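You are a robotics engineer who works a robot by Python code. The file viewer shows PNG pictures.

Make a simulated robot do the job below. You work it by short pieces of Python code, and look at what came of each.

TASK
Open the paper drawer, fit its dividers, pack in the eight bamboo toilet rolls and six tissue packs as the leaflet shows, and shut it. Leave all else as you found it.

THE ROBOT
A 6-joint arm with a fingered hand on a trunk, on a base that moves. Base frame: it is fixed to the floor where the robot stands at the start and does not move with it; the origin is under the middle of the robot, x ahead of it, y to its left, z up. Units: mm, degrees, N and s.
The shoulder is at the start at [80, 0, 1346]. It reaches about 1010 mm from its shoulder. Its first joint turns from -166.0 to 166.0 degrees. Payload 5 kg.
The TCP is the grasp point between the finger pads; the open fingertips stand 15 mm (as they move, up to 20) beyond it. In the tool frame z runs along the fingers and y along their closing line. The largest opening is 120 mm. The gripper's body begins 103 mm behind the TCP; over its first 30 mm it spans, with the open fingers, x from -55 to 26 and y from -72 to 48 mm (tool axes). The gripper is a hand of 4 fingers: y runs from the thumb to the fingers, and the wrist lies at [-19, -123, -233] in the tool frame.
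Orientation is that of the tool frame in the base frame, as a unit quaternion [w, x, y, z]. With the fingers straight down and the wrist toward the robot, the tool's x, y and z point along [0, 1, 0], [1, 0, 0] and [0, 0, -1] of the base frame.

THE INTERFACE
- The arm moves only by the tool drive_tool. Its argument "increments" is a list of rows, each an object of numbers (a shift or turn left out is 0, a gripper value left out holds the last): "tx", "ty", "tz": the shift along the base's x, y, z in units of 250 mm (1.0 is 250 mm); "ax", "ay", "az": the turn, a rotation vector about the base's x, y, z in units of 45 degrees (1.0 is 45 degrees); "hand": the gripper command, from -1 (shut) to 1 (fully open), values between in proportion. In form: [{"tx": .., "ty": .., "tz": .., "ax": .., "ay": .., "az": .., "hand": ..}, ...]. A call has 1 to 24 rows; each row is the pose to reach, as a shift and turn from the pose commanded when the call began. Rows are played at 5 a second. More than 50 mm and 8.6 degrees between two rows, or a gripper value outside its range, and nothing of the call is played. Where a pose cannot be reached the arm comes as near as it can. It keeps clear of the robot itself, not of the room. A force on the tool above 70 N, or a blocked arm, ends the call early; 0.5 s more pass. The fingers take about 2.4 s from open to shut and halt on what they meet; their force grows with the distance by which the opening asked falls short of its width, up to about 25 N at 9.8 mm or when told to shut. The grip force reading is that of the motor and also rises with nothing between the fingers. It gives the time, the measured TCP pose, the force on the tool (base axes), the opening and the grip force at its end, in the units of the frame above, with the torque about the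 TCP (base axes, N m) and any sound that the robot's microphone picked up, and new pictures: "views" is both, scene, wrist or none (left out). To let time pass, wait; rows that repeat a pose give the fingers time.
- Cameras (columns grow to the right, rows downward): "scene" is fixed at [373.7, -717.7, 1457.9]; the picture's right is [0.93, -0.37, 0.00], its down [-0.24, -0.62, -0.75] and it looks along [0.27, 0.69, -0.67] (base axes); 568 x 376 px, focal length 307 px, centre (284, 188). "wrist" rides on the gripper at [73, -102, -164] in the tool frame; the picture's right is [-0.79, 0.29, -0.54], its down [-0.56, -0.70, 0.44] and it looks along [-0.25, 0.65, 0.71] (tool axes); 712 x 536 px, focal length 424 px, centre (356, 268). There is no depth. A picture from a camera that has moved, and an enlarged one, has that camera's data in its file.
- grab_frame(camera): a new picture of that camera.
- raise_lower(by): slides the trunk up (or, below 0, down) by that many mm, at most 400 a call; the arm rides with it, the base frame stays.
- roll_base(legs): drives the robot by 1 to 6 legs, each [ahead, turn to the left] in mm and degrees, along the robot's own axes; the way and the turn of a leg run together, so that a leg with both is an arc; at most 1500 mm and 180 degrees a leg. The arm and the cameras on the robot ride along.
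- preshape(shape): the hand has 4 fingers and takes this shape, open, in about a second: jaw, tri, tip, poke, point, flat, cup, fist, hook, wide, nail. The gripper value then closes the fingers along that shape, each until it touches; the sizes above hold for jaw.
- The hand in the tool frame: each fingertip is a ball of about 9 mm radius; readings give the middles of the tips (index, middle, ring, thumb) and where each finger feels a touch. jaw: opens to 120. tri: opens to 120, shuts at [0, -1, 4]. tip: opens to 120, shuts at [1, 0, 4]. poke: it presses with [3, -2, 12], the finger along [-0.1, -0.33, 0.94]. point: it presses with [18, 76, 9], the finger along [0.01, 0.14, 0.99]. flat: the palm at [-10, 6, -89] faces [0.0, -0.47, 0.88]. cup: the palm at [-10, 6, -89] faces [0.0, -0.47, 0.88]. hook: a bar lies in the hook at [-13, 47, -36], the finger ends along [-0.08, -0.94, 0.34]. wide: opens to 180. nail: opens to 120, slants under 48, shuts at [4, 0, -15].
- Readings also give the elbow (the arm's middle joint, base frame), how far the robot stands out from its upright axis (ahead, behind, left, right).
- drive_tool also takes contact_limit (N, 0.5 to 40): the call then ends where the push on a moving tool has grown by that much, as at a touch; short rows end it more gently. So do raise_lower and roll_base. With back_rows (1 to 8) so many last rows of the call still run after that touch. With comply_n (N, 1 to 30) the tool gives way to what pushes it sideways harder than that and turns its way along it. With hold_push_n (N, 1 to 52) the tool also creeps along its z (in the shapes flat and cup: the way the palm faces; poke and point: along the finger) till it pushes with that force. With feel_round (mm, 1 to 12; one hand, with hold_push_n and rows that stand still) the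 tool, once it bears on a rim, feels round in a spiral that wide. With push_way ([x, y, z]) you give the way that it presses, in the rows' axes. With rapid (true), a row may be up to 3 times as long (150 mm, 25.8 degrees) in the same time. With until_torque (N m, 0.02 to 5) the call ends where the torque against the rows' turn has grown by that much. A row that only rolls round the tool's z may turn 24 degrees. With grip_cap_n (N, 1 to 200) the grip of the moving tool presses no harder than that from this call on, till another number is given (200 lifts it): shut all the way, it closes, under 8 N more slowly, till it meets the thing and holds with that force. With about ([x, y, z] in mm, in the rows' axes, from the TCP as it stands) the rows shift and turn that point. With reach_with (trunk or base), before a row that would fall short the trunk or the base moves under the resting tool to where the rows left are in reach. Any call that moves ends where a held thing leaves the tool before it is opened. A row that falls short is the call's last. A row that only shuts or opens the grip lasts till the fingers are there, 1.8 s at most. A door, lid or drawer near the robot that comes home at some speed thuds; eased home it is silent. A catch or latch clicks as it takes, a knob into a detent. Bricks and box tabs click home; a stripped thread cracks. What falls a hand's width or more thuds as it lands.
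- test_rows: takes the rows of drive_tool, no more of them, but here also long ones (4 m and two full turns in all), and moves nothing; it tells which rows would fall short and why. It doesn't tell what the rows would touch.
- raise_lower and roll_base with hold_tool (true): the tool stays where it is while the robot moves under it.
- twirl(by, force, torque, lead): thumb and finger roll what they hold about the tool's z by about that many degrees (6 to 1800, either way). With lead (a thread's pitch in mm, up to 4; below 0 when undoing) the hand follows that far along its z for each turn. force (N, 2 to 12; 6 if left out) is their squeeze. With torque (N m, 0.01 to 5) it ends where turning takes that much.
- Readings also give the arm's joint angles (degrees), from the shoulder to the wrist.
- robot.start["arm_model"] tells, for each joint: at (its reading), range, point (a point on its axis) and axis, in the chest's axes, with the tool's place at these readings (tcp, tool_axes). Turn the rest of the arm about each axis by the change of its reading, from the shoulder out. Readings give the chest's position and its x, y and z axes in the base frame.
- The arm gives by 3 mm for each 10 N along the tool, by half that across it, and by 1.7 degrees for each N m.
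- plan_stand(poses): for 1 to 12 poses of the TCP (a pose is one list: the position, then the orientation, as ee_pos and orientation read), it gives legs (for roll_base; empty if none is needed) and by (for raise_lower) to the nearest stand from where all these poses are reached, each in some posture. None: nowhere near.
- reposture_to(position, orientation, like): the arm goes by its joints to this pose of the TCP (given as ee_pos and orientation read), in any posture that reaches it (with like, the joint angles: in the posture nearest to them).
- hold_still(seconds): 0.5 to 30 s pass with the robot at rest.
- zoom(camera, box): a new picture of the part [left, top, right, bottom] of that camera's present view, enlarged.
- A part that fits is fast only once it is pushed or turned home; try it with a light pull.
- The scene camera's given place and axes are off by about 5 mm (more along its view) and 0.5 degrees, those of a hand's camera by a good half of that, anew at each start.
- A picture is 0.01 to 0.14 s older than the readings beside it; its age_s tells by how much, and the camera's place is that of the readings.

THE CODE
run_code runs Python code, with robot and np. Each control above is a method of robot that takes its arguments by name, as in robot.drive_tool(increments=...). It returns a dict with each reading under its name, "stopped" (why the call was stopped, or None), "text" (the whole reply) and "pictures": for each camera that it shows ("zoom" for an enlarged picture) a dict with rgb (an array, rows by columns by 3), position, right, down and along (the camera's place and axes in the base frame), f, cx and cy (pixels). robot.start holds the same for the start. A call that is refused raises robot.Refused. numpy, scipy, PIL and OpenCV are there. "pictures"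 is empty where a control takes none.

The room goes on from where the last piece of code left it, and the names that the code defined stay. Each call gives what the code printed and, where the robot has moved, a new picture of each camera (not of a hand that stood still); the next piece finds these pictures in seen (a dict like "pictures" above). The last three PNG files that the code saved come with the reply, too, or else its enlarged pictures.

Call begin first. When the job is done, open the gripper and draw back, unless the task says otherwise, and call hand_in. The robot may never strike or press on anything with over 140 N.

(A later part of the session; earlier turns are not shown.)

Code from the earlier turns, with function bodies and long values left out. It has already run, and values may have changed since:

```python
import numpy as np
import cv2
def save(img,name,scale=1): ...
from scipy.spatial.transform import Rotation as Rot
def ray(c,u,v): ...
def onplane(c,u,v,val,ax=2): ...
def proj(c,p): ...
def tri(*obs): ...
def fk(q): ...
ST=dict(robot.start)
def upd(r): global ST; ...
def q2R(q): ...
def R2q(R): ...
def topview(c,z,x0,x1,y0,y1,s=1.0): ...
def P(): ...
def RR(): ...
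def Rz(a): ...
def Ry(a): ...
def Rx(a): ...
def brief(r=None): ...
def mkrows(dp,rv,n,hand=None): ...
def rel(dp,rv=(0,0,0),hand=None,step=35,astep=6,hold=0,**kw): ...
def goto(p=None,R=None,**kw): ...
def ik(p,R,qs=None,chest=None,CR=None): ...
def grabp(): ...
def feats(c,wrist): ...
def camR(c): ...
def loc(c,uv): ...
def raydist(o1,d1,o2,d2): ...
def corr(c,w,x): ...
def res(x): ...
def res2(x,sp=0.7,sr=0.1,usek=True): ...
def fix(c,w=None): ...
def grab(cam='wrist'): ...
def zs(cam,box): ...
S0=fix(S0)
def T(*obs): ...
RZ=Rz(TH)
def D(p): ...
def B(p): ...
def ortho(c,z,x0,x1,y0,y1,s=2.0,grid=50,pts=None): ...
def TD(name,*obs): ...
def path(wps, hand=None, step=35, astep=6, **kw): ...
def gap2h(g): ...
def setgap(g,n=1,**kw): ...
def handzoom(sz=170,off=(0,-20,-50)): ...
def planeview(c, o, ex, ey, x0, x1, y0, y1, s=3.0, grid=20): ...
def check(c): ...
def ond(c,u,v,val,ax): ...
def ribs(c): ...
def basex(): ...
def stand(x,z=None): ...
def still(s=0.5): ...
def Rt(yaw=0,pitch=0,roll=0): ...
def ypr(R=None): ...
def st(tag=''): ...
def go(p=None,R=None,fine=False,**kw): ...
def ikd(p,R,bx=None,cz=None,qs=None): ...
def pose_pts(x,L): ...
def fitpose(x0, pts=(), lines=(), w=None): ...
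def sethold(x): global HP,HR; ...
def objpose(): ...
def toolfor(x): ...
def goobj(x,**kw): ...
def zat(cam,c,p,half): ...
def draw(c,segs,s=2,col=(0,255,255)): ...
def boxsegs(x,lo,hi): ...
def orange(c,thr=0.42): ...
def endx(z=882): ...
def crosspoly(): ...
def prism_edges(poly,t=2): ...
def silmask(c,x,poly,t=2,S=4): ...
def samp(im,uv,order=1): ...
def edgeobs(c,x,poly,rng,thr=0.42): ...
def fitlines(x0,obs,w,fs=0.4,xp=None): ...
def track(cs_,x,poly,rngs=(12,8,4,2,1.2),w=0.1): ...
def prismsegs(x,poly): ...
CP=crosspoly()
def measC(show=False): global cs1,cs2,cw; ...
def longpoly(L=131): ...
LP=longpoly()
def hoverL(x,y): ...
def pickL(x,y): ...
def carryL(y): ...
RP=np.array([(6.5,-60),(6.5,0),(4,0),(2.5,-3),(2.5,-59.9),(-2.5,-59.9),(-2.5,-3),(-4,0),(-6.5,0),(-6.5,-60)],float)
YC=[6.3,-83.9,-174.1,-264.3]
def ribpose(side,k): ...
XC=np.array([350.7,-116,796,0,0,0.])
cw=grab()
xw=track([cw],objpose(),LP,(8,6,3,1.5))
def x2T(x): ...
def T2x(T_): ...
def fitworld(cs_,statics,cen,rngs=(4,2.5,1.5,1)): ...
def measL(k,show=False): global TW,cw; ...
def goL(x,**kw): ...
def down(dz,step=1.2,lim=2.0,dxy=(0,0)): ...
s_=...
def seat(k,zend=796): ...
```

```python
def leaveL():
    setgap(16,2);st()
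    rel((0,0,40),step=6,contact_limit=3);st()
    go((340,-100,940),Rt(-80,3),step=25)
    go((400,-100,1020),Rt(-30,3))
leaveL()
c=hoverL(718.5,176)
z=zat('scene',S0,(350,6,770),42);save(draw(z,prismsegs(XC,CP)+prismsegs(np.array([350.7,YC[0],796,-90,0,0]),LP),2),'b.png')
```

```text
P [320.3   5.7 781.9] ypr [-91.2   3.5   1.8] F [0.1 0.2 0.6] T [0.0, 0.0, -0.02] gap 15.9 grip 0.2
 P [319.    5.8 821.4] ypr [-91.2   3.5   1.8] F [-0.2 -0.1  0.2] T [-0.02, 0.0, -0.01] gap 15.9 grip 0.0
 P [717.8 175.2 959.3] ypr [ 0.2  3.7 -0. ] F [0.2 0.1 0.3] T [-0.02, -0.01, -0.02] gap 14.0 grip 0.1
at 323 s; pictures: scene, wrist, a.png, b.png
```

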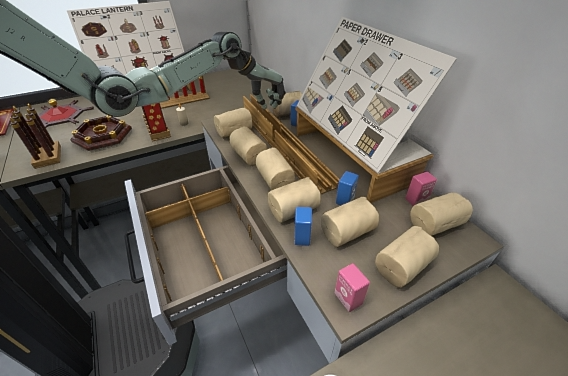

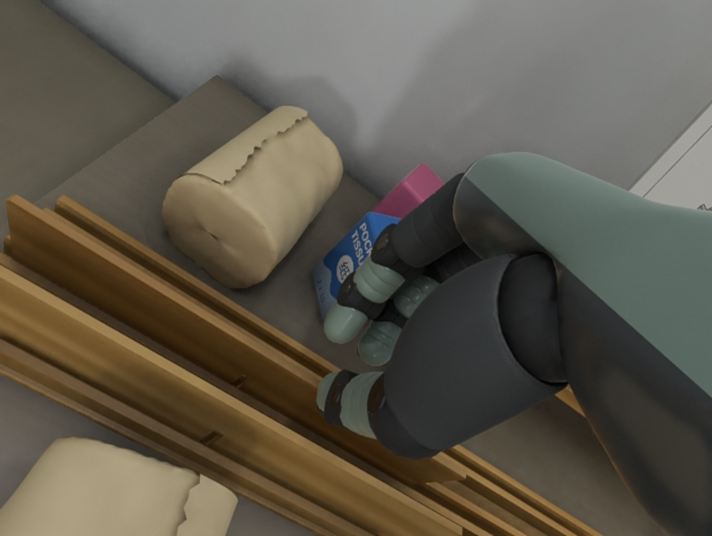

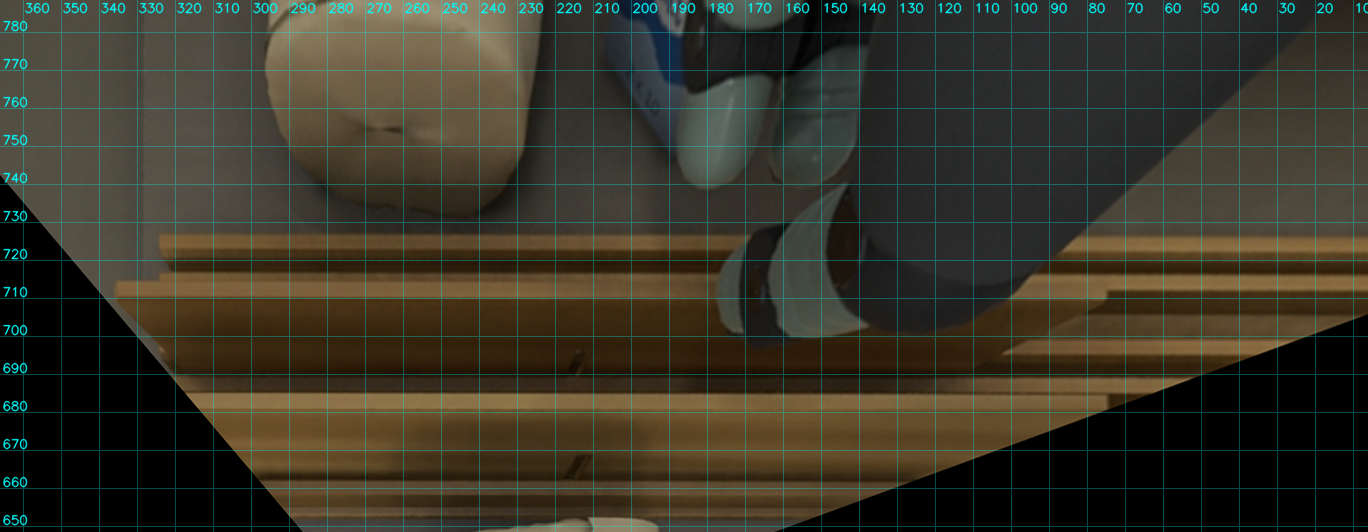

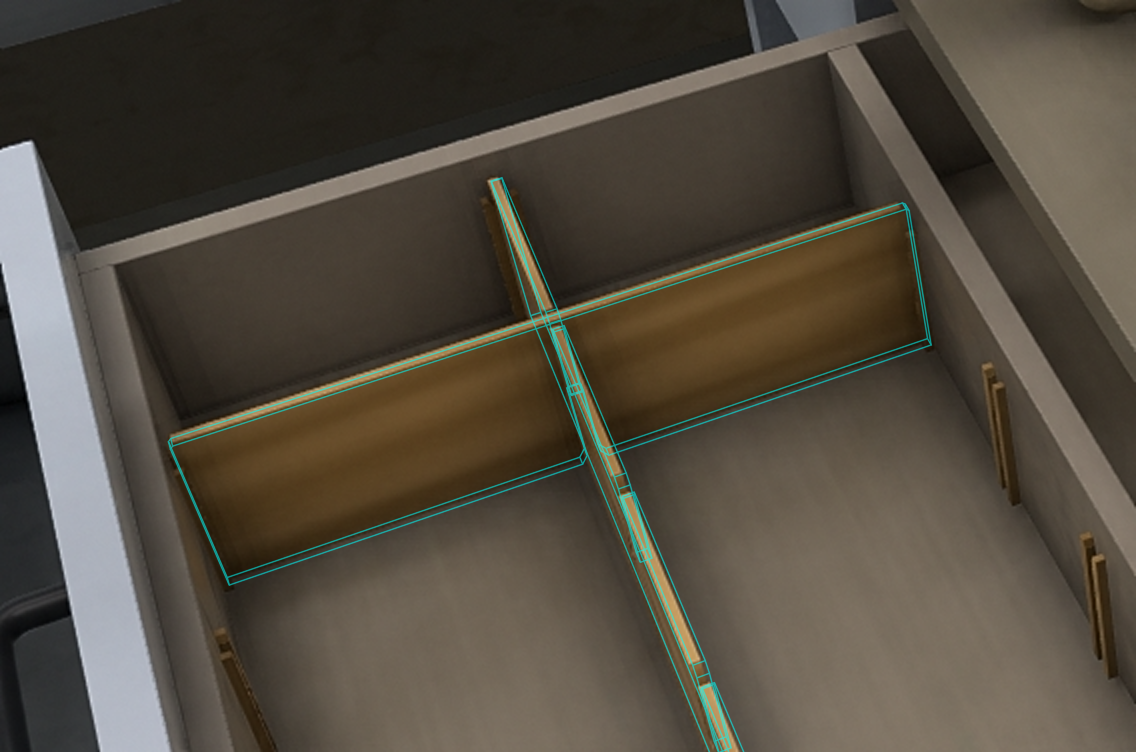

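```python
r=go((715,175.5,933),Rt(0,4),contact_limit=2.5,step=4);st();assert not r['stopped']
r=go((718.5,175.5,931),Rt(0,4),contact_limit=3,step=2);st()
gp=pickL(718.5,175.5)
sethold(np.array([718,205.3,934,0,0,0.])+np.r_[D(P())-gp,0,0,0])
def alignL(k,z=880):
    carryL(YC[k])
    cw=grab();xw=track([cw],objpose(),LP,(14,10,6,3,1.5));print(xw);sethold(xw[0])
    goobj([350.7,YC[k],886,-90,0,0],step=4,astep=1);still();xr=measL(k)
    for i in range(3):
        goL([350.5,YC[k],z,-90,0,0],step=3,astep=1);still();xr=measL(k,True)
        if i>0 and np.abs(xr[:2]-[350.5,YC[k]]).max()<0.8 and np.abs(xr[3:]-[-90,0,0]).max()<0.5: break
    return xr
xr=alignL(1)
```

```text
P [713.8 173.9 935.5] ypr [-0.   4.2  0.1] F [ 0.1 -0.4  0.6] T [-0.03, 0.0, 0.01] gap 14.0 grip 0.1
 P [719.1 175.6 930.2] ypr [-0.   4.2  0.1] F [ 0.4  0.6 -0.4] T [0.01, 0.04, 0.0] gap 14.0 grip 0.1
 P [717.6 176.  923.4] ypr [-0.   4.2  0.1] F [-0.1 -0.8  0.5] T [0.01, -0.0, 0.02] gap 14.0 grip 0.1
 P [717.6 176.2 923.4] ypr [-0.   4.2  0.1] F [-0.1 -0.   0.2] T [0.04, 0.03, 0.01] gap 1.3 grip 10.3
[[10.8, 7.2, 4.6], [-12.5, 6.3, 3.7], [-32.4, -6.9, -76.0], [-0.6, -10.9, 3.0]]
 P [718.3 177.3 953.8] ypr [-0.   4.4  0.1] F [ 0.9  0.  -1.4] T [-0.03, -0.04, 0.02] gap 1.4 grip 10.3
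 P [ 720.   178.1 1037.8] ypr [-0.1  3.6 -0.1] F [ 0.2  0.2 -0.3] T [-0.01, -0.01, -0.02] gap 1.6 grip 10.2
 P [320.3 -84.5 889.4] ypr [-89.9   3.3  -0.1] F [ 0.2  0.1 -0.1] T [-0.01, 0.03, 0.0] gap 1.4 grip 9.9
(array([347.7, -83.7, 901.1, -89.4,   2.3,  -1.6]), 102, 0.1)
dw [-0.9  1.7 -0.6 -0.   0.   0. ] 112 0.27 | rel [351.1 -84.4 887.4 -90.   -0.1   0.1] 176 0.18 ends [482.2 -84.4 817.7] [220.2 -84.5 817.2]
dw [-0.7  1.9 -1.9 -0.   0.1  0.2] 109 0.24 | rel [350.4 -83.8 880.8 -90.   -0.2   0.3] 173 0.18 ends [481.7 -84.1 811.4] [219.7 -84.1 810.3]
dw [-0.7  2.  -1.8 -0.   0.1  0. ] 107 0.32 | rel [351.1 -84.3 880.  -90.4  -0.5  -1.1] 173 0.17 ends [480.7 -85.8 807.6] [218.8 -84.1 812.5]
dw [ 1.4  0.1 -0.4 -0.1 -0.1  0. ] 130 0.26 | rel [351.1 -83.7 879.4 -90.3   0.   -0.3] 170 0.18 ends [481.6 -84.4 808.7] [219.6 -82.9 810.2]
at 351 s; pictures: scene, wrist, a.png
```

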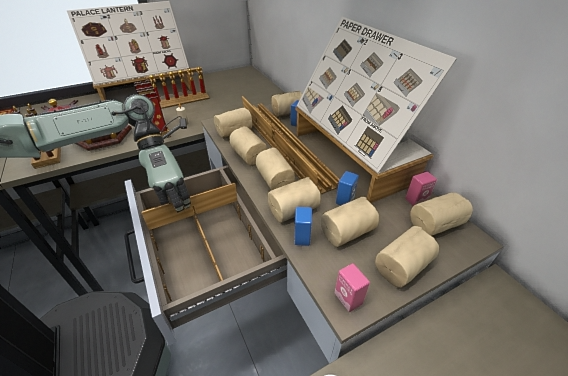

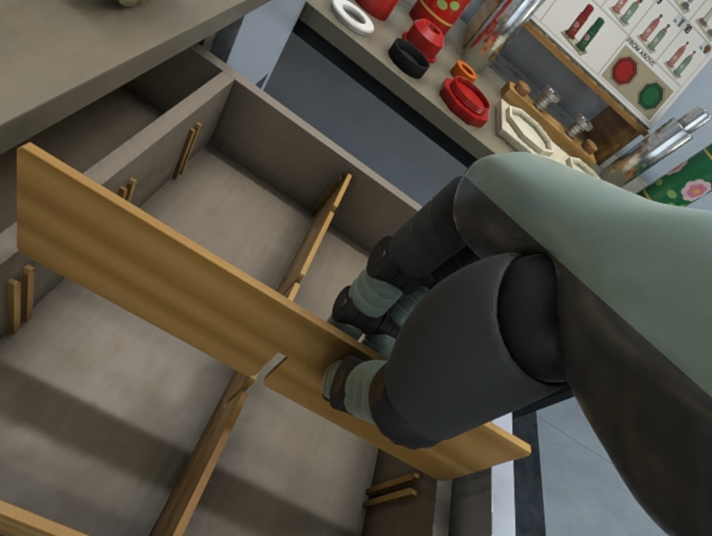

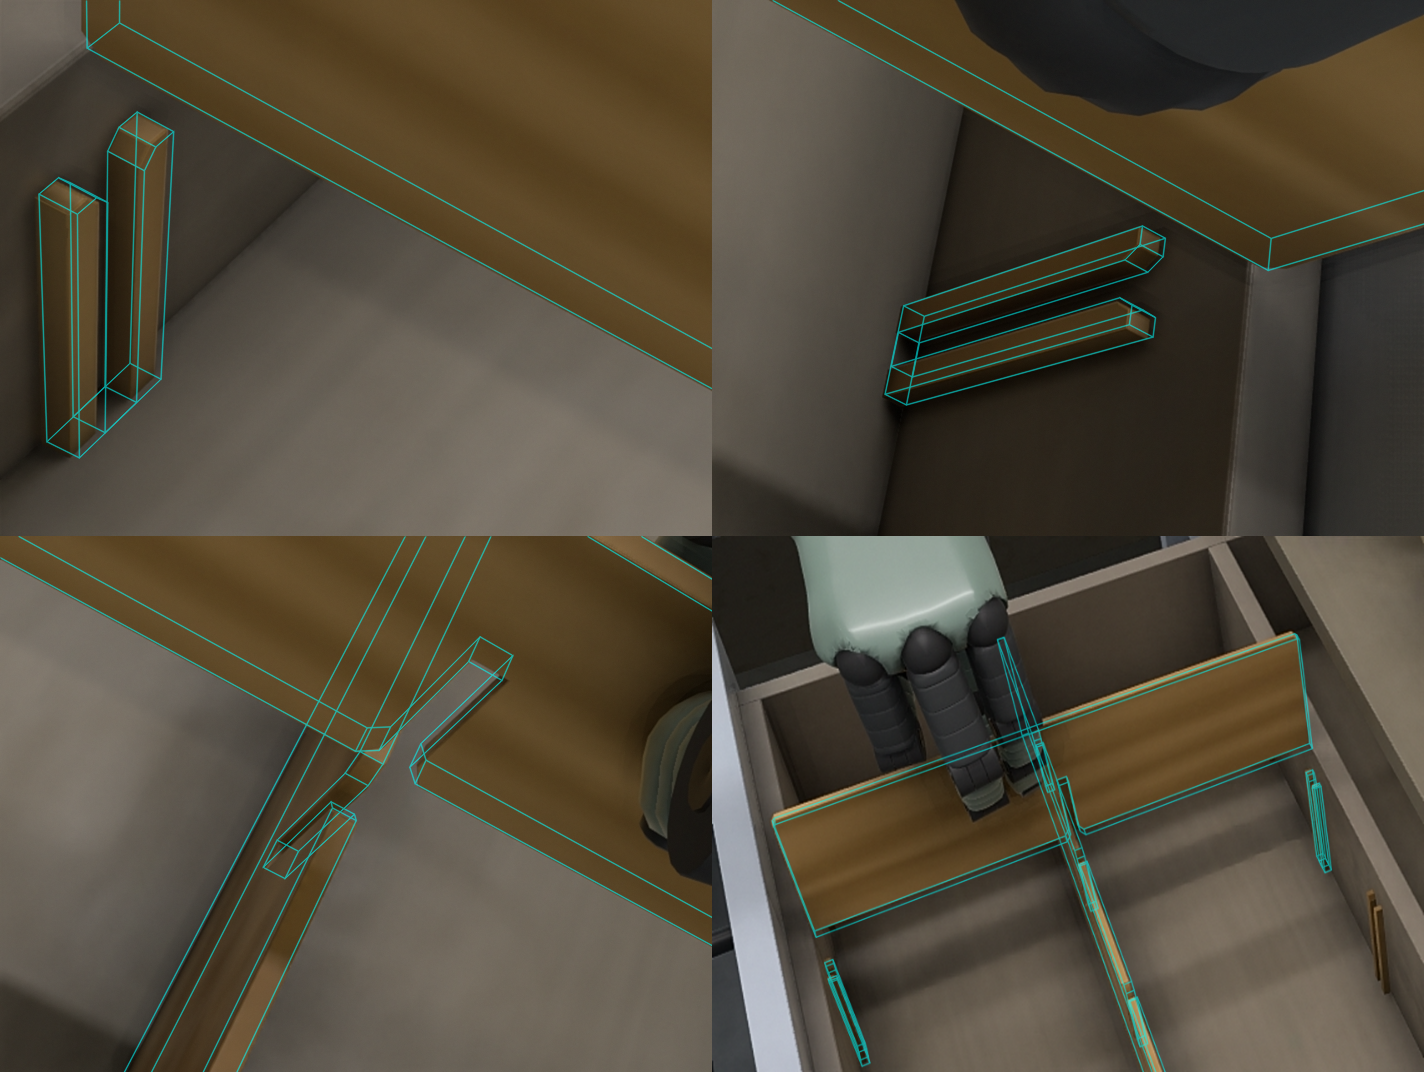

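```python
def enterL(k):
    for dz in (12,10,12):
        s_=down(dz);xr=measL(k,True)
        if s_: return False
    return True
def seat(k,zend=796):
    for i in range(8):
        z=objpose()[2]
        s_=down(min(22,max(6,z-zend+5)),1.2,3.0)
        print('   top z about',round(objpose()[2],1))
        if objpose()[2]<zend+2.5 and s_: break
        if s_ and D(ST['mean force'])[2]>1.2: break
    z=zat('scene',S0,(350,YC[k],770),42);save(draw(z,prismsegs(np.array([350.7,YC[k],796,-90,0,0]),LP),2),'b.png')
if enterL(1): seat(1)
```

```text
ok P [322.6 -83.9 854.4] ypr [-90.9   5.    2.3] F [ 0.1  0.4 -0.7] T [-0.02, 0.01, -0.01] gap 1.6 grip 9.9
dw [ 0.1  0.5  0.1 -0.1  0.  -0. ] 125 0.33 | rel [350.5 -83.4 868.1 -90.3   0.2  -0.3] 170 0.21 ends [481.2 -83.8 797.5] [219.2 -82.5 798.6]
ok P [323.  -82.4 844.2] ypr [-90.9   5.    2.3] F [-0.9 -0.1  0.1] T [0.02, 0.04, 0.01] gap 1.0 grip 10.1
dw [ 0.9 -0.7 -1.4 -0.2  0.4  0. ] 112 0.35 | rel [347.7 -82.  859.5 -89.7   0.1   2.3] 163 0.2 ends [481.4 -81.2 794.9] [219.6 -82.7 784.2]
STOP P [322.6 -84.8 843.4] ypr [-90.9   5.2   2.4] F [-0.9 -0.5  0.9] T [-0.02, 0.04, 0.0] gap 0.0 grip 9.7
dw [ 0.4  0.6 -0.6 -0.2  0.4  0. ] 112 0.36 | rel [346.3 -82.2 857.7 -89.4   0.1   3.3] 162 0.2 ends [481.1 -80.8 795.2] [219.5 -83.3 780.3]
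at 359 s; pictures: scene, wrist, a.png
```

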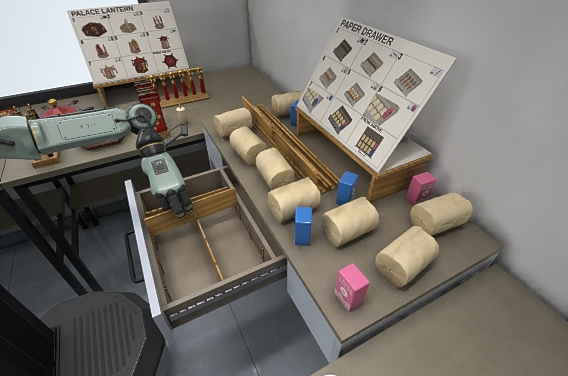

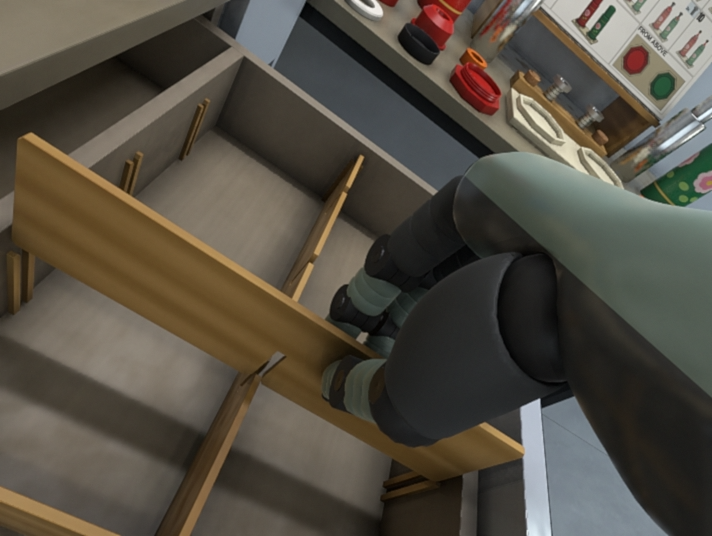

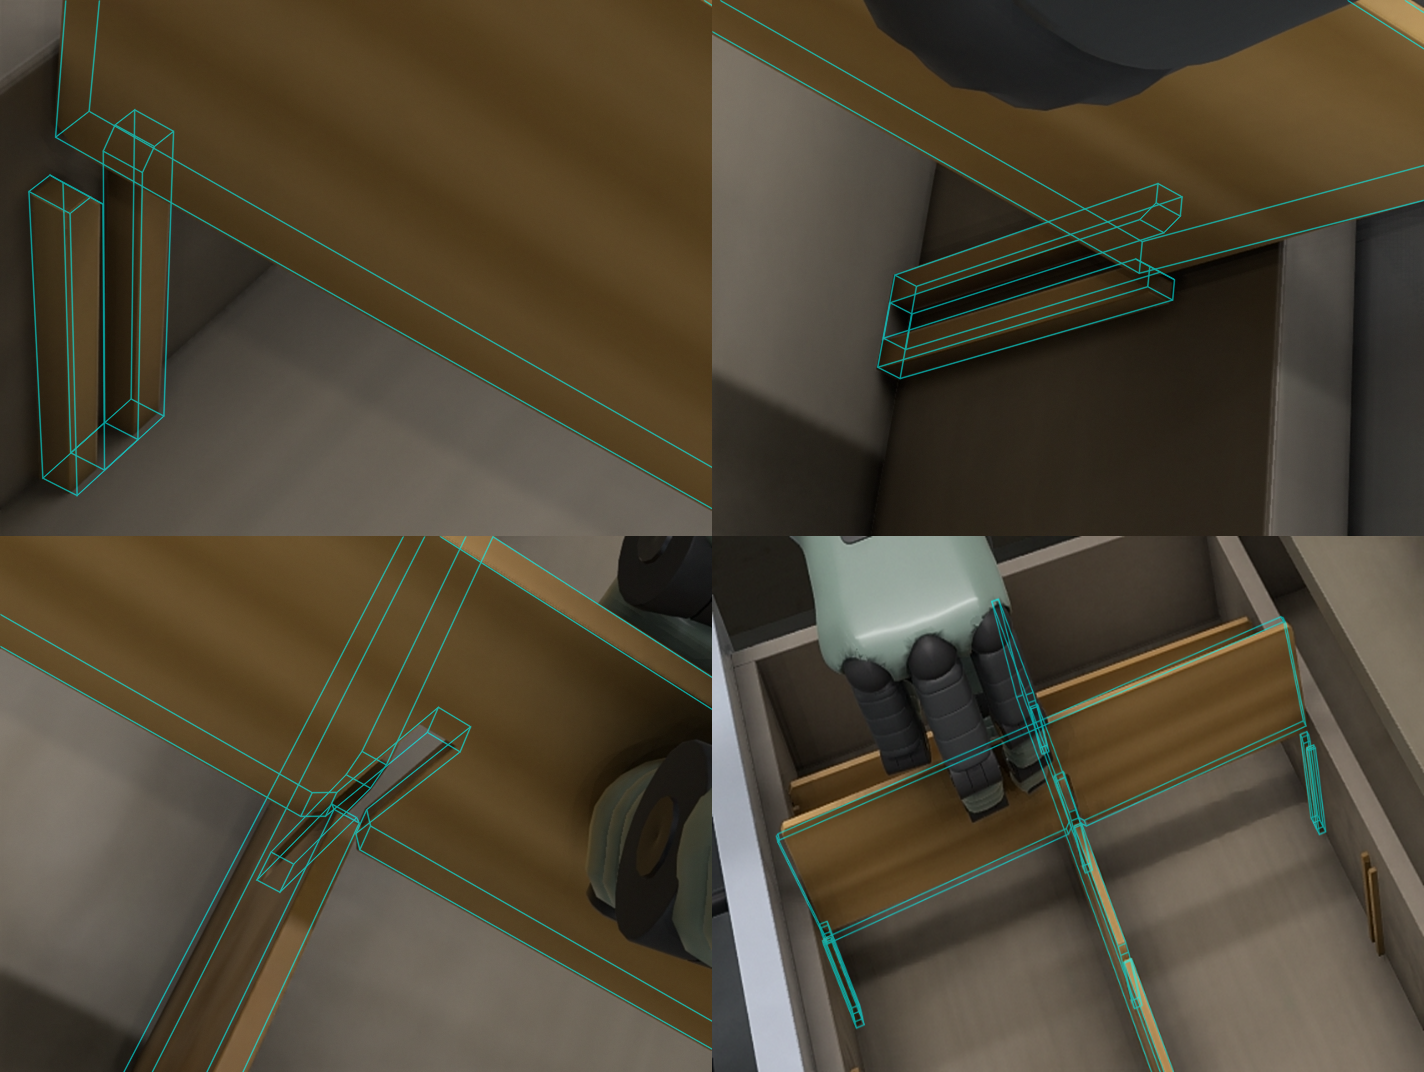

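```python
def camT(c,T_):
    # move a camera by a transform given in desk axes
    R=RZ@T_[:3,:3]@RZ.T;d=dict(c);d['position']=R@c['position']+RZ@T_[:3,3]
    for k in('right','down','along'): d[k]=R@c[k]
    return d
def measL(k,show=False):
    global cw,TW
    x=objpose();cw=grab();y=YC[k]
    zz=[zat('wrist',cw,(480,y,765),55),zat('wrist',cw,(220,y,765),55),zat('wrist',cw,(350,y,790),70)]
    stt=[(XC,CP),(ribpose('B',k),RP),(ribpose('F',k),RP)]+[(ribpose('B',j),RP) for j in range(k+1,4)]
    TW,dw,n,e=fitworld([cw]+zz,stt,np.array([350,y,786.]))
    Ti=np.linalg.inv(TW);cc=[camT(c,Ti) for c in [cw]+zz]
    z=zat('scene',S0,(350,y,x[2]-50),42)
    xr=track(cc,T2x(Ti@x2T(x)),LP,(8,5,2.5))[0]
    xr,n2,e2=track(cc+[z,z],xr,LP,(4,3,2,1.5));sethold(T2x(TW@x2T(xr)))
    print('dw',dw,n,e,'| rel',xr,n2,e2,'ends',D(pose_pts(xr,(0,131,-70))),D(pose_pts(xr,(0,-131,-70))))
    if show:
        sg=prismsegs(xr,LP)+sum([prismsegs(a,p) for a,p in stt[:3]],[])
        ims=[draw(c,sg,1) for c in cc[1:]]+[cv2.resize(draw(z,sg,1.5),(712,536))]
        save(np.vstack([np.hstack(ims[:2]),np.hstack(ims[2:])]),'a.png')
    return xr
xr=measL(1)
rel(B((-1.5,0,8)),step=1);still();st();xr=measL(1,True)
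```

```text
dw [ 0.4  0.6  0.3  0.1  0.1 -0.1] 105 0.42 | rel [348.7 -80.8 858.9 -90.3  -0.2   1.9] 336 0.15 ends [482.  -81.8 793.3] [220.1 -80.2 784.6]
 P [320.9 -83.3 849.9] ypr [-90.8   5.2   2.3] F [-0.4 -0.2 -0.3] T [0.01, 0.02, 0.03] gap 0.0 grip 9.7
dw [ 1.2  0.6 -1.1 -0.1 -0.  -0.1] 104 0.33 | rel [348.6 -83.2 865.5 -91.3  -0.    0.7] 357 0.19 ends [480.3 -86.3 797.1] [218.4 -80.1 794. ]
at 361 s; pictures: scene, wrist, a.png
```

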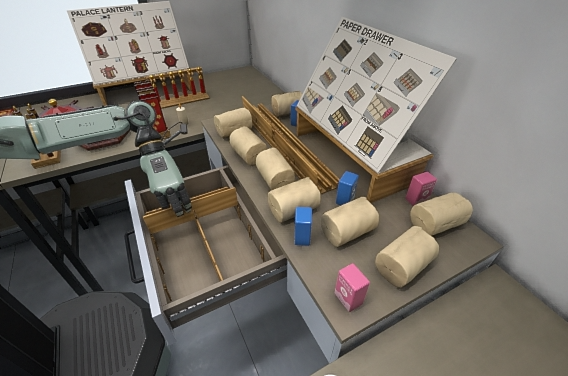

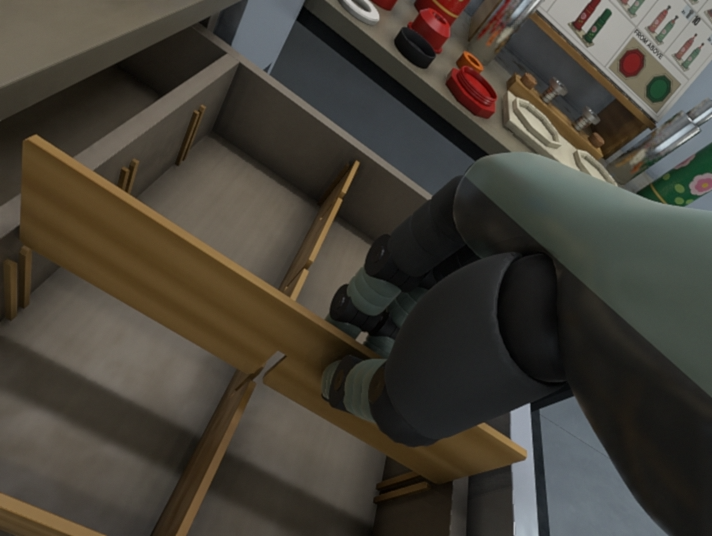

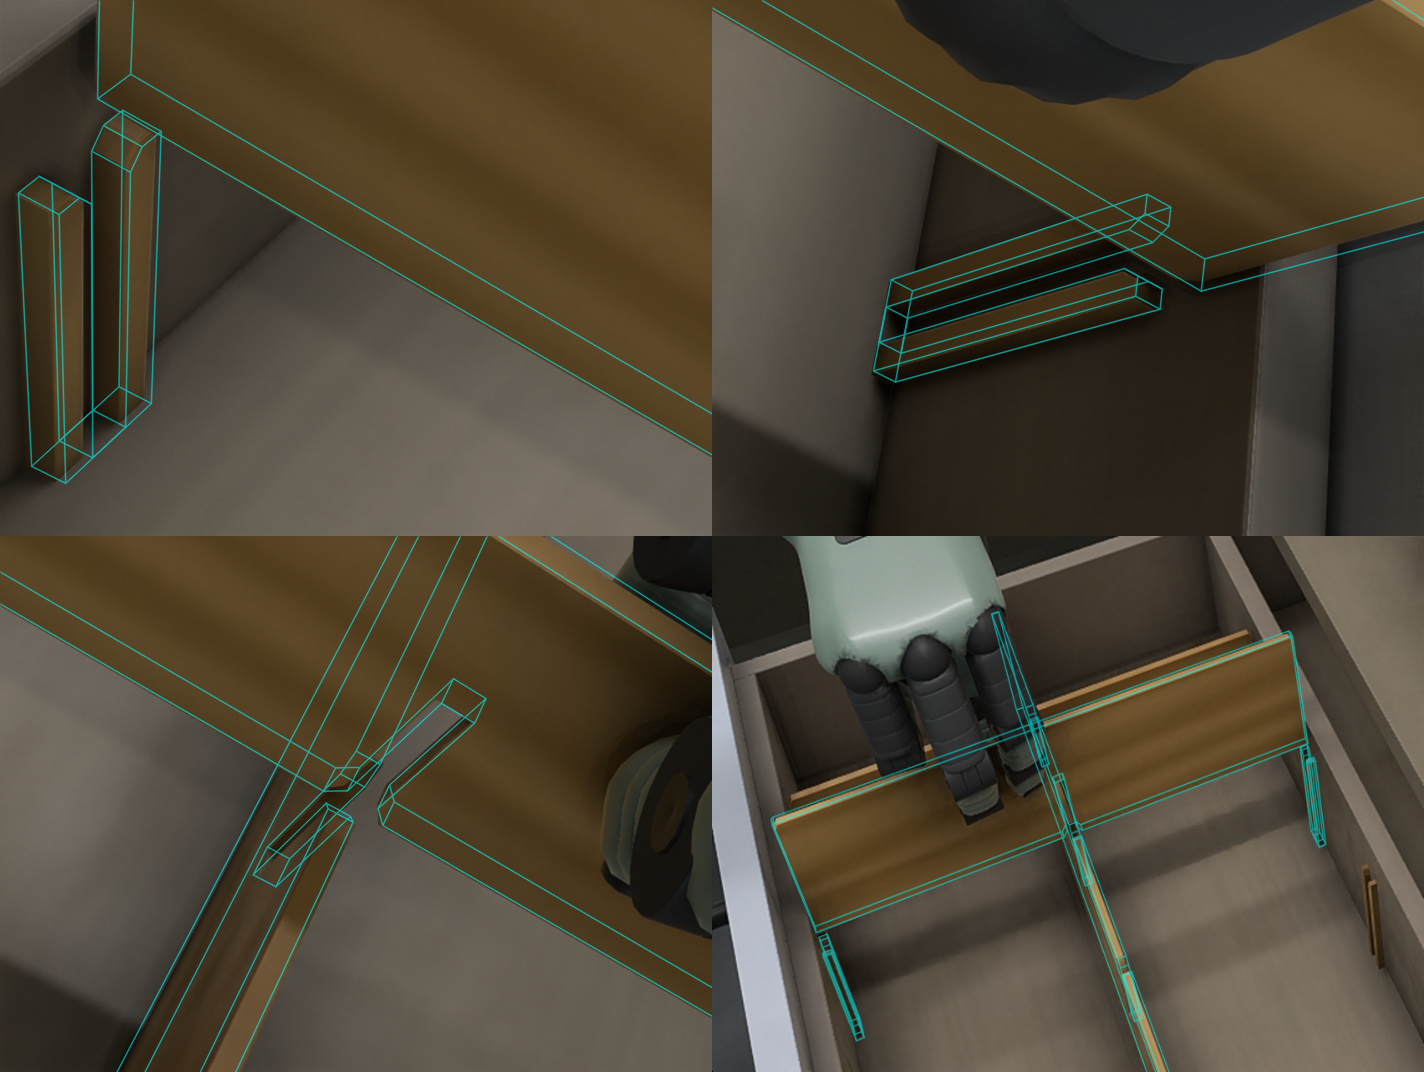

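```python
zA=[zat('scene',S0,(470,-130,760),32),zat('scene',S0,(470,-240,760),32),zat('scene',S0,(230,-130,760),32),zat('scene',S0,(230,-240,760),32),zat('scene',S0,(350,-220,780),32)]
stt=[(XC,CP)]+[(ribpose(s_,j),RP) for s_ in 'BF' for j in (1,2,3)]
TS,dw,n,e=fitworld(zA,stt,np.array([350,-150,786.]));print(np.round(dw,2).tolist(),n,e)
k=1;y=YC[k];cw=grab()
zz=[zat('wrist',cw,(480,y,765),55),zat('wrist',cw,(220,y,765),55),zat('wrist',cw,(350,y,790),70),zat('wrist',cw,(470,y,850),70),zat('wrist',cw,(225,y,850),60)]
z=zat('scene',S0,(350,y,815),42)
Ti=np.linalg.inv(TW);cc=[camT(c,Ti) for c in [cw]+zz];zc=camT(z,np.linalg.inv(TS))
def lpoly(L,H,sw=2.5): return np.array([(L,-H),(L,-1),(L-1,0),(-L+1,0),(-L,-1),(-L,-H),(-sw-2.4,-H),(-sw,-H+3.5),(-sw,-H/2),(sw,-H/2),(sw,-H+3.5),(sw+2.4,-H)],float)
for L in (130,131,132):
  for H in (69,70,71,72):
    a=track(cc,xr,lpoly(L,H),(4,2.5,1.5));b=track(cc+[zc,zc],a[0],lpoly(L,H),(4,2.5,1.5));print(L,H,a,b)
save(np.hstack([zz[3]['rgb'],zz[4]['rgb']]),'a.png')
```

```text
[-0.67, 1.44, 1.41, 0.01, -0.42, 0.01] 329 0.41
130 69 (array([348.1, -82.8, 864.8, -90.9,  -0.2,   1.4]), 175, 0.18) (array([350.3, -84.3, 862.7, -91.5,   0.1,   0.4]), 378, 0.15)
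130 70 (array([347.7, -82.4, 865.4, -90.9,  -0.7,   1.6]), 175, 0.18) (array([350.2, -83.7, 863.7, -91.5,  -0.4,   0.4]), 379, 0.15)
130 71 (array([347.4, -82. , 865.9, -90.8,  -1.2,   1.8]), 182, 0.18) (array([350.2, -83.5, 864.6, -91.5,  -0.5,   0.4]), 380, 0.15)
130 72 (array([347.1, -81.7, 866.6, -90.7,  -1.5,   2. ]), 184, 0.19) (array([350.1, -83.3, 865.6, -91.5,  -0.6,   0.4]), 370, 0.16)
131 69 (array([348. , -83.9, 863.4, -91. ,   0.1,   1.3]), 179, 0.18) (array([349.7, -84.6, 862.7, -91.4,   0.4,   0.4]), 384, 0.13)
131 70 (array([347.6, -83.5, 864.1, -90.9,  -0.4,   1.5]), 176, 0.18) (array([349.7, -84.4, 863.7, -91.5,   0.2,   0.4]), 377, 0.14)
131 71 (array([347.3, -83.1, 864.7, -90.9,  -0.8,   1.6]), 179, 0.18) (array([349.7, -84.2, 864.7, -91.5,   0.1,   0.4]), 376, 0.14)
131 72 (array([347. , -82.8, 865.2, -90.8,  -1.2,   1.8]), 179, 0.19) (array([349.6, -84.3, 865.7, -91.5,   0.1,   0.4]), 371, 0.14)
132 69 (array([347.7, -85. , 861.9, -91. ,   0.4,   1.3]), 181, 0.19) (array([348.7, -84.6, 862.7, -91.4,   0.4,   0.4]), 379, 0.15)
132 70 (array([347.4, -84.5, 862.6, -90.9,  -0.1,   1.4]), 176, 0.18) (array([348.6, -84.2, 863.6, -91.5,   0. ,   0.4]), 371, 0.15)
132 71 (array([347.1, -84.1, 863.3, -90.9,  -0.6,   1.6]), 179, 0.19) (array([348.6, -84.3, 864.6, -91.5,   0.1,   0.4]), 374, 0.16)
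132 72 (array([346.8, -83.8, 863.9, -90.8,  -1. ,   1.7]), 180, 0.19) (array([348.6, -84.3, 865.7, -91.5,   0.2,   0.4]), 368, 0.16)
at 361 s; pictures: a.png
```

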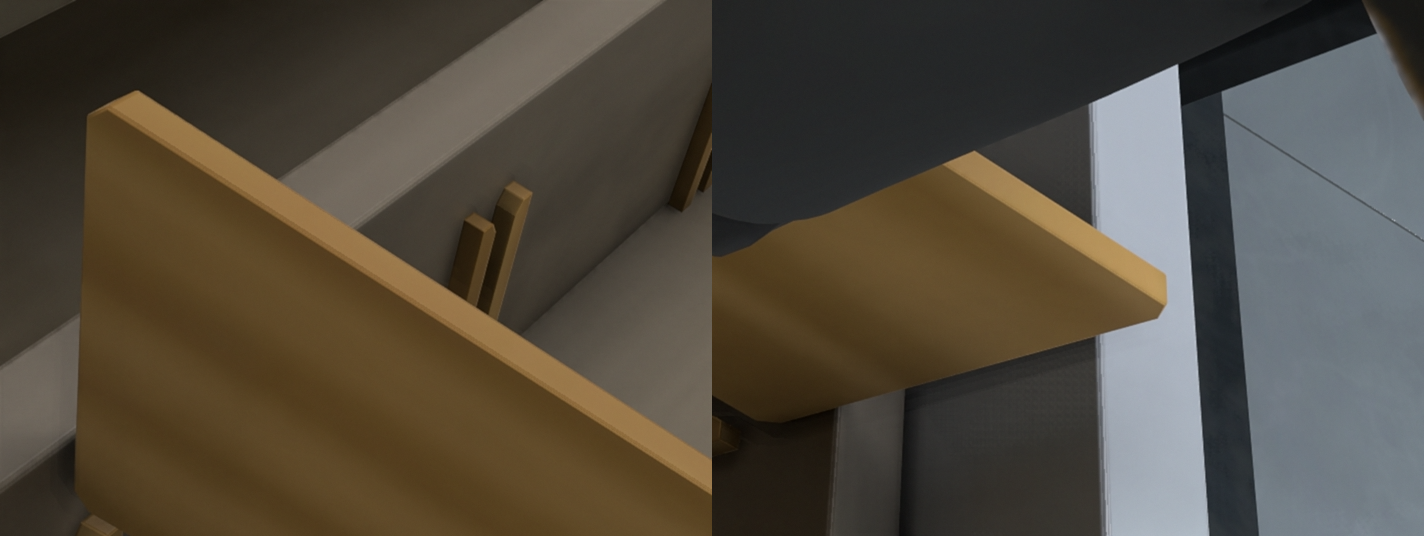

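```python
def measL(k,show=False):
    global cw,TW
    x=objpose();cw=grab();y=YC[k]
    zz=[zat('wrist',cw,(480,y,765),55),zat('wrist',cw,(220,y,765),55),zat('wrist',cw,(350,y,790),70)]
    stt=[(XC,CP),(ribpose('B',k),RP),(ribpose('F',k),RP)]+[(ribpose('B',j),RP) for j in range(k+1,4)]
    TW,dw,n,e=fitworld([cw]+zz,stt,np.array([350,y,786.]))
    Ti=np.linalg.inv(TW);cc=[camT(c,Ti) for c in [cw]+zz]
    z=camT(zat('scene',S0,(350,y,x[2]-50),42+4*k),np.linalg.inv(TS))
    xr=track(cc,T2x(Ti@x2T(x)),LP,(8,5,2.5))[0]
    xr,n2,e2=track(cc+[z,z],xr,LP,(5,3,2,1.5));sethold(T2x(TW@x2T(xr)))
    print('dw',dw,n,e,'| rel',xr,n2,e2,'ends',D(pose_pts(xr,(0,131,-70))),D(pose_pts(xr,(0,-131,-70))))
    if show:
        sg=prismsegs(xr,LP)+sum([prismsegs(a,p) for a,p in stt[:3]],[])
        ims=[draw(c,sg,1) for c in cc[1:]]+[cv2.resize(draw(z,sg,1.5),(712,536))]
        save(np.vstack([np.hstack(ims[:2]),np.hstack(ims[2:])]),'a.png')
    return xr
xr=measL(1)
for i in range(2):
    goL([350.4,YC[1],866,-90,0,0],step=1,astep=0.5,contact_limit=3);still();st();xr=measL(1)
for dz in (9,10):
    s_=down(dz);xr=measL(1,True)
    if s_: break
```

```text
dw [ 1.3  0.6 -0.8 -0.1 -0.1 -0.1] 110 0.32 | rel [349.7 -84.5 863.7 -91.4   0.4   0.3] 361 0.17 ends [481.1 -87.3 794.4] [219.1 -80.9 792.9]
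 P [322.5 -83.4 853.3] ypr [-89.4   5.2   2.2] F [ 0.   0.  -0.7] T [-0.01, 0.02, 0.01] gap 0.2 grip 9.6
dw [ 0.5  0.8 -1.6 -0.1 -0.   0. ] 128 0.27 | rel [350.5 -83.  866.2 -90.5  -0.2  -0.2] 367 0.14 ends [481.2 -84.3 795.7] [219.2 -82.1 796.8]
 P [322.1 -84.1 852.9] ypr [-88.9   5.1   2.2] F [ 0.8 -0.   0. ] T [-0.02, 0.03, -0.01] gap 0.2 grip 10.5
dw [-0.9  1.3  0.2  0.2 -0.1 -0. ] 130 0.43 | rel [350.  -85.1 866.2 -90.5   0.6  -0.1] 371 0.14 ends [480.9 -85.6 796. ] [218.9 -83.2 796.4]
ok P [321.9 -84.5 843.3] ypr [-88.9   5.1   2.2] F [ 0.3 -0.2 -0.3] T [0.03, -0.0, 0.02] gap 0.2 grip 10.3
dw [ 0.5  2.   1.5  0.2 -0.2 -0. ] 110 0.31 | rel [350.  -85.5 856.7 -90.2   1.1  -0.5] 369 0.18 ends [480.5 -84.6 785.7] [218.5 -83.6 787.8]
STOP P [322.6 -84.8 838.7] ypr [-88.9   5.1   2.2] F [-0.5  0.1 -0.2] T [-0.02, 0.0, 0.01] gap 0.8 grip 10.1
dw [-0.6  2.  -0.5  0.1 -0.5 -0. ] 124 0.37 | rel [349.4 -83.6 852.7 -89.5   0.2   0.3] 359 0.18 ends [480.8 -82.2 783.4] [218.8 -84.5 781.9]
at 369 s; pictures: scene, wrist, a.png
```

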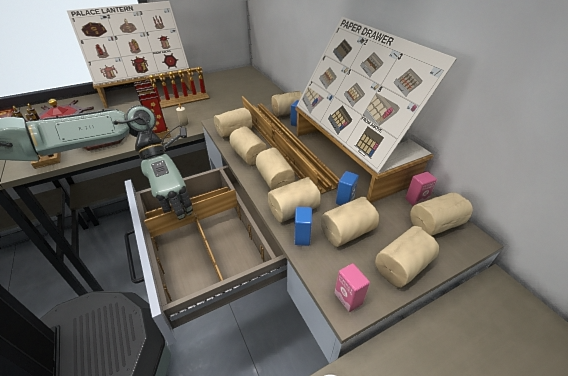

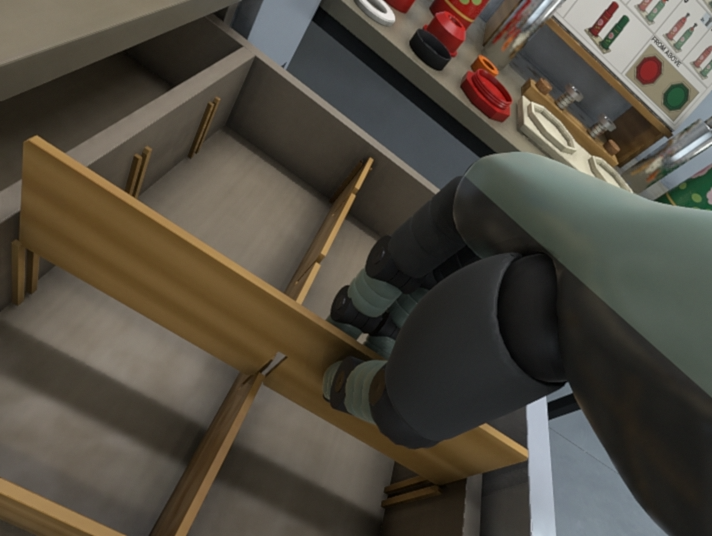

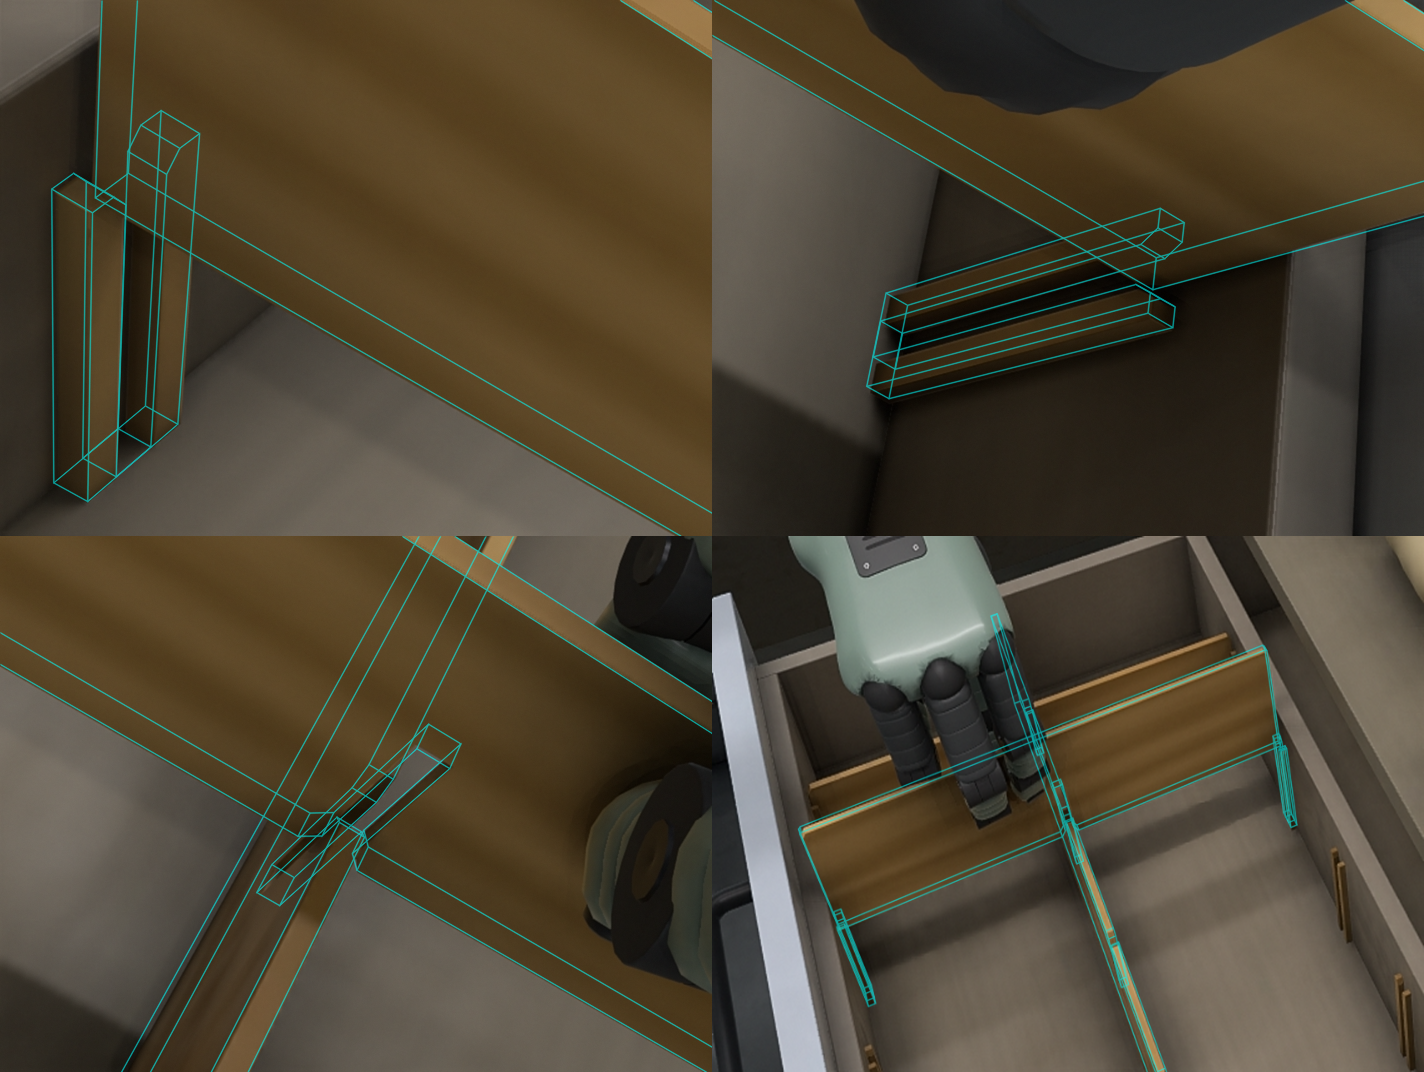

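```python
s_=down(10,1.0,2.5,dxy=(-0.4,-0.3));xr=measL(1,True)
if not s_: seat(1)
```

```text
STOP P [322.5 -84.8 838.4] ypr [-89.    5.2   2.3] F [ 0.2 -0.1  1.1] T [0.02, 0.01, -0.01] gap 0.4 grip 9.7
dw [-0.4  2.3  0.2  0.1 -0.3 -0. ] 118 0.38 | rel [349.  -84.2 852.2 -89.5   0.7   0.6] 355 0.17 ends [480.8 -82.2 783.6] [218.8 -84.5 780.8]
at 370 s; pictures: scene, wrist, a.png
```

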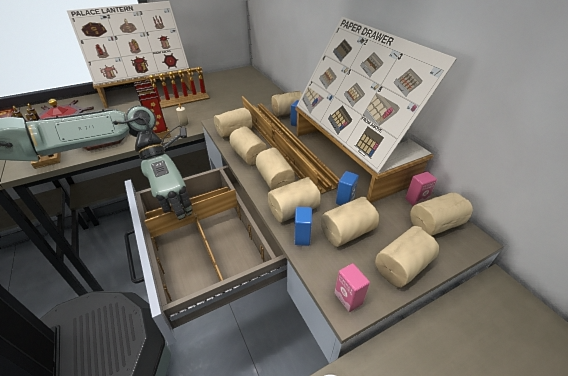

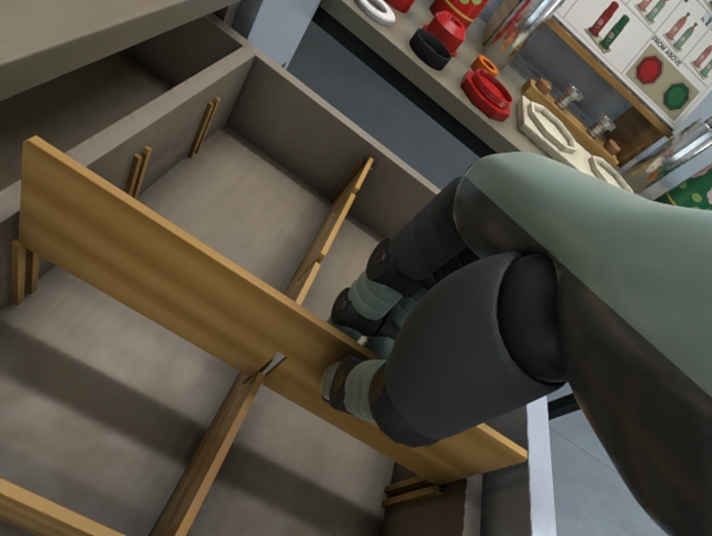

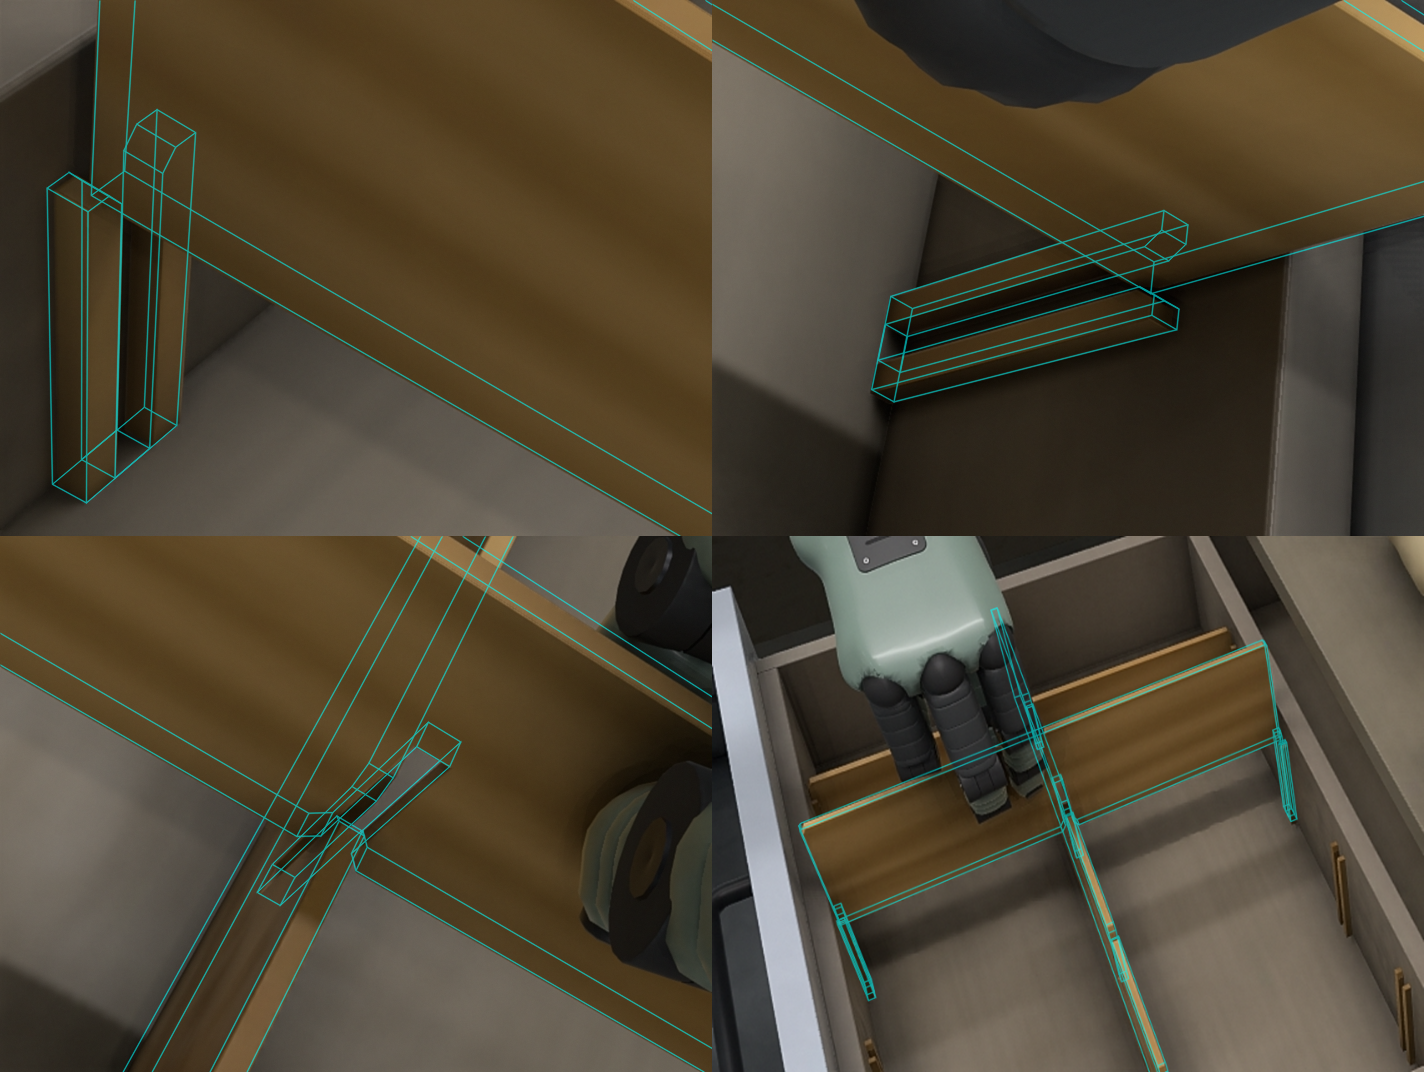

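```python
rel(B((0,-0.5,2.5)),(0,0,-0.7),step=1);still();st();xr=measL(1)
s_=down(12,1.0,2.5);xr=measL(1,True)
if not s_: seat(1)
```

```text
P [321.3 -84.6 841.4] ypr [-89.4   5.1   2.3] F [ 0.8 -0.3 -0.6] T [0.03, -0.03, 0.0] gap 0.4 grip 9.9
dw [ 0.6  1.4  2.3  0.2 -0.4 -0. ] 116 0.37 | rel [349.3 -84.5 854.5 -89.9   0.4   0.4] 360 0.18 ends [480.8 -83.8 785.4] [218.8 -84.4 783.6]
ok P [322.9 -85.8 829. ] ypr [-89.4   5.1   2.2] F [-0.2 -0.3 -0.3] T [-0.01, 0.01, 0.03] gap 1.0 grip 9.9
dw [-0.9  0.8  0.8  0.2 -0.3 -0. ] 87 0.39 | rel [349.9 -85.3 842.2 -89.9   0.9  -0.3] 325 0.17 ends [480.4 -84.  771.5] [218.5 -84.3 773. ]
STOP P [323.4 -85.6 813.1] ypr [-89.4   5.1   2.3] F [ 0.3  0.1 -0.7] T [0.0, 0.0, -0.01] gap 1.3 grip 9.8
   top z about 827.2
ok P [322.2 -85.7 792.3] ypr [-89.4   5.1   2.2] F [2.  0.1 0.1] T [-0.03, 0.01, 0.0] gap 1.8 grip 10.0
   top z about 806.3
STOP P [323.  -86.6 781.8] ypr [-89.4   5.    2.2] F [0.1 0.6 1.1] T [-0.0, -0.03, -0.01] gap 1.7 grip 9.6
   top z about 795.8
at 387 s; pictures: scene, wrist, a.png, b.png
```

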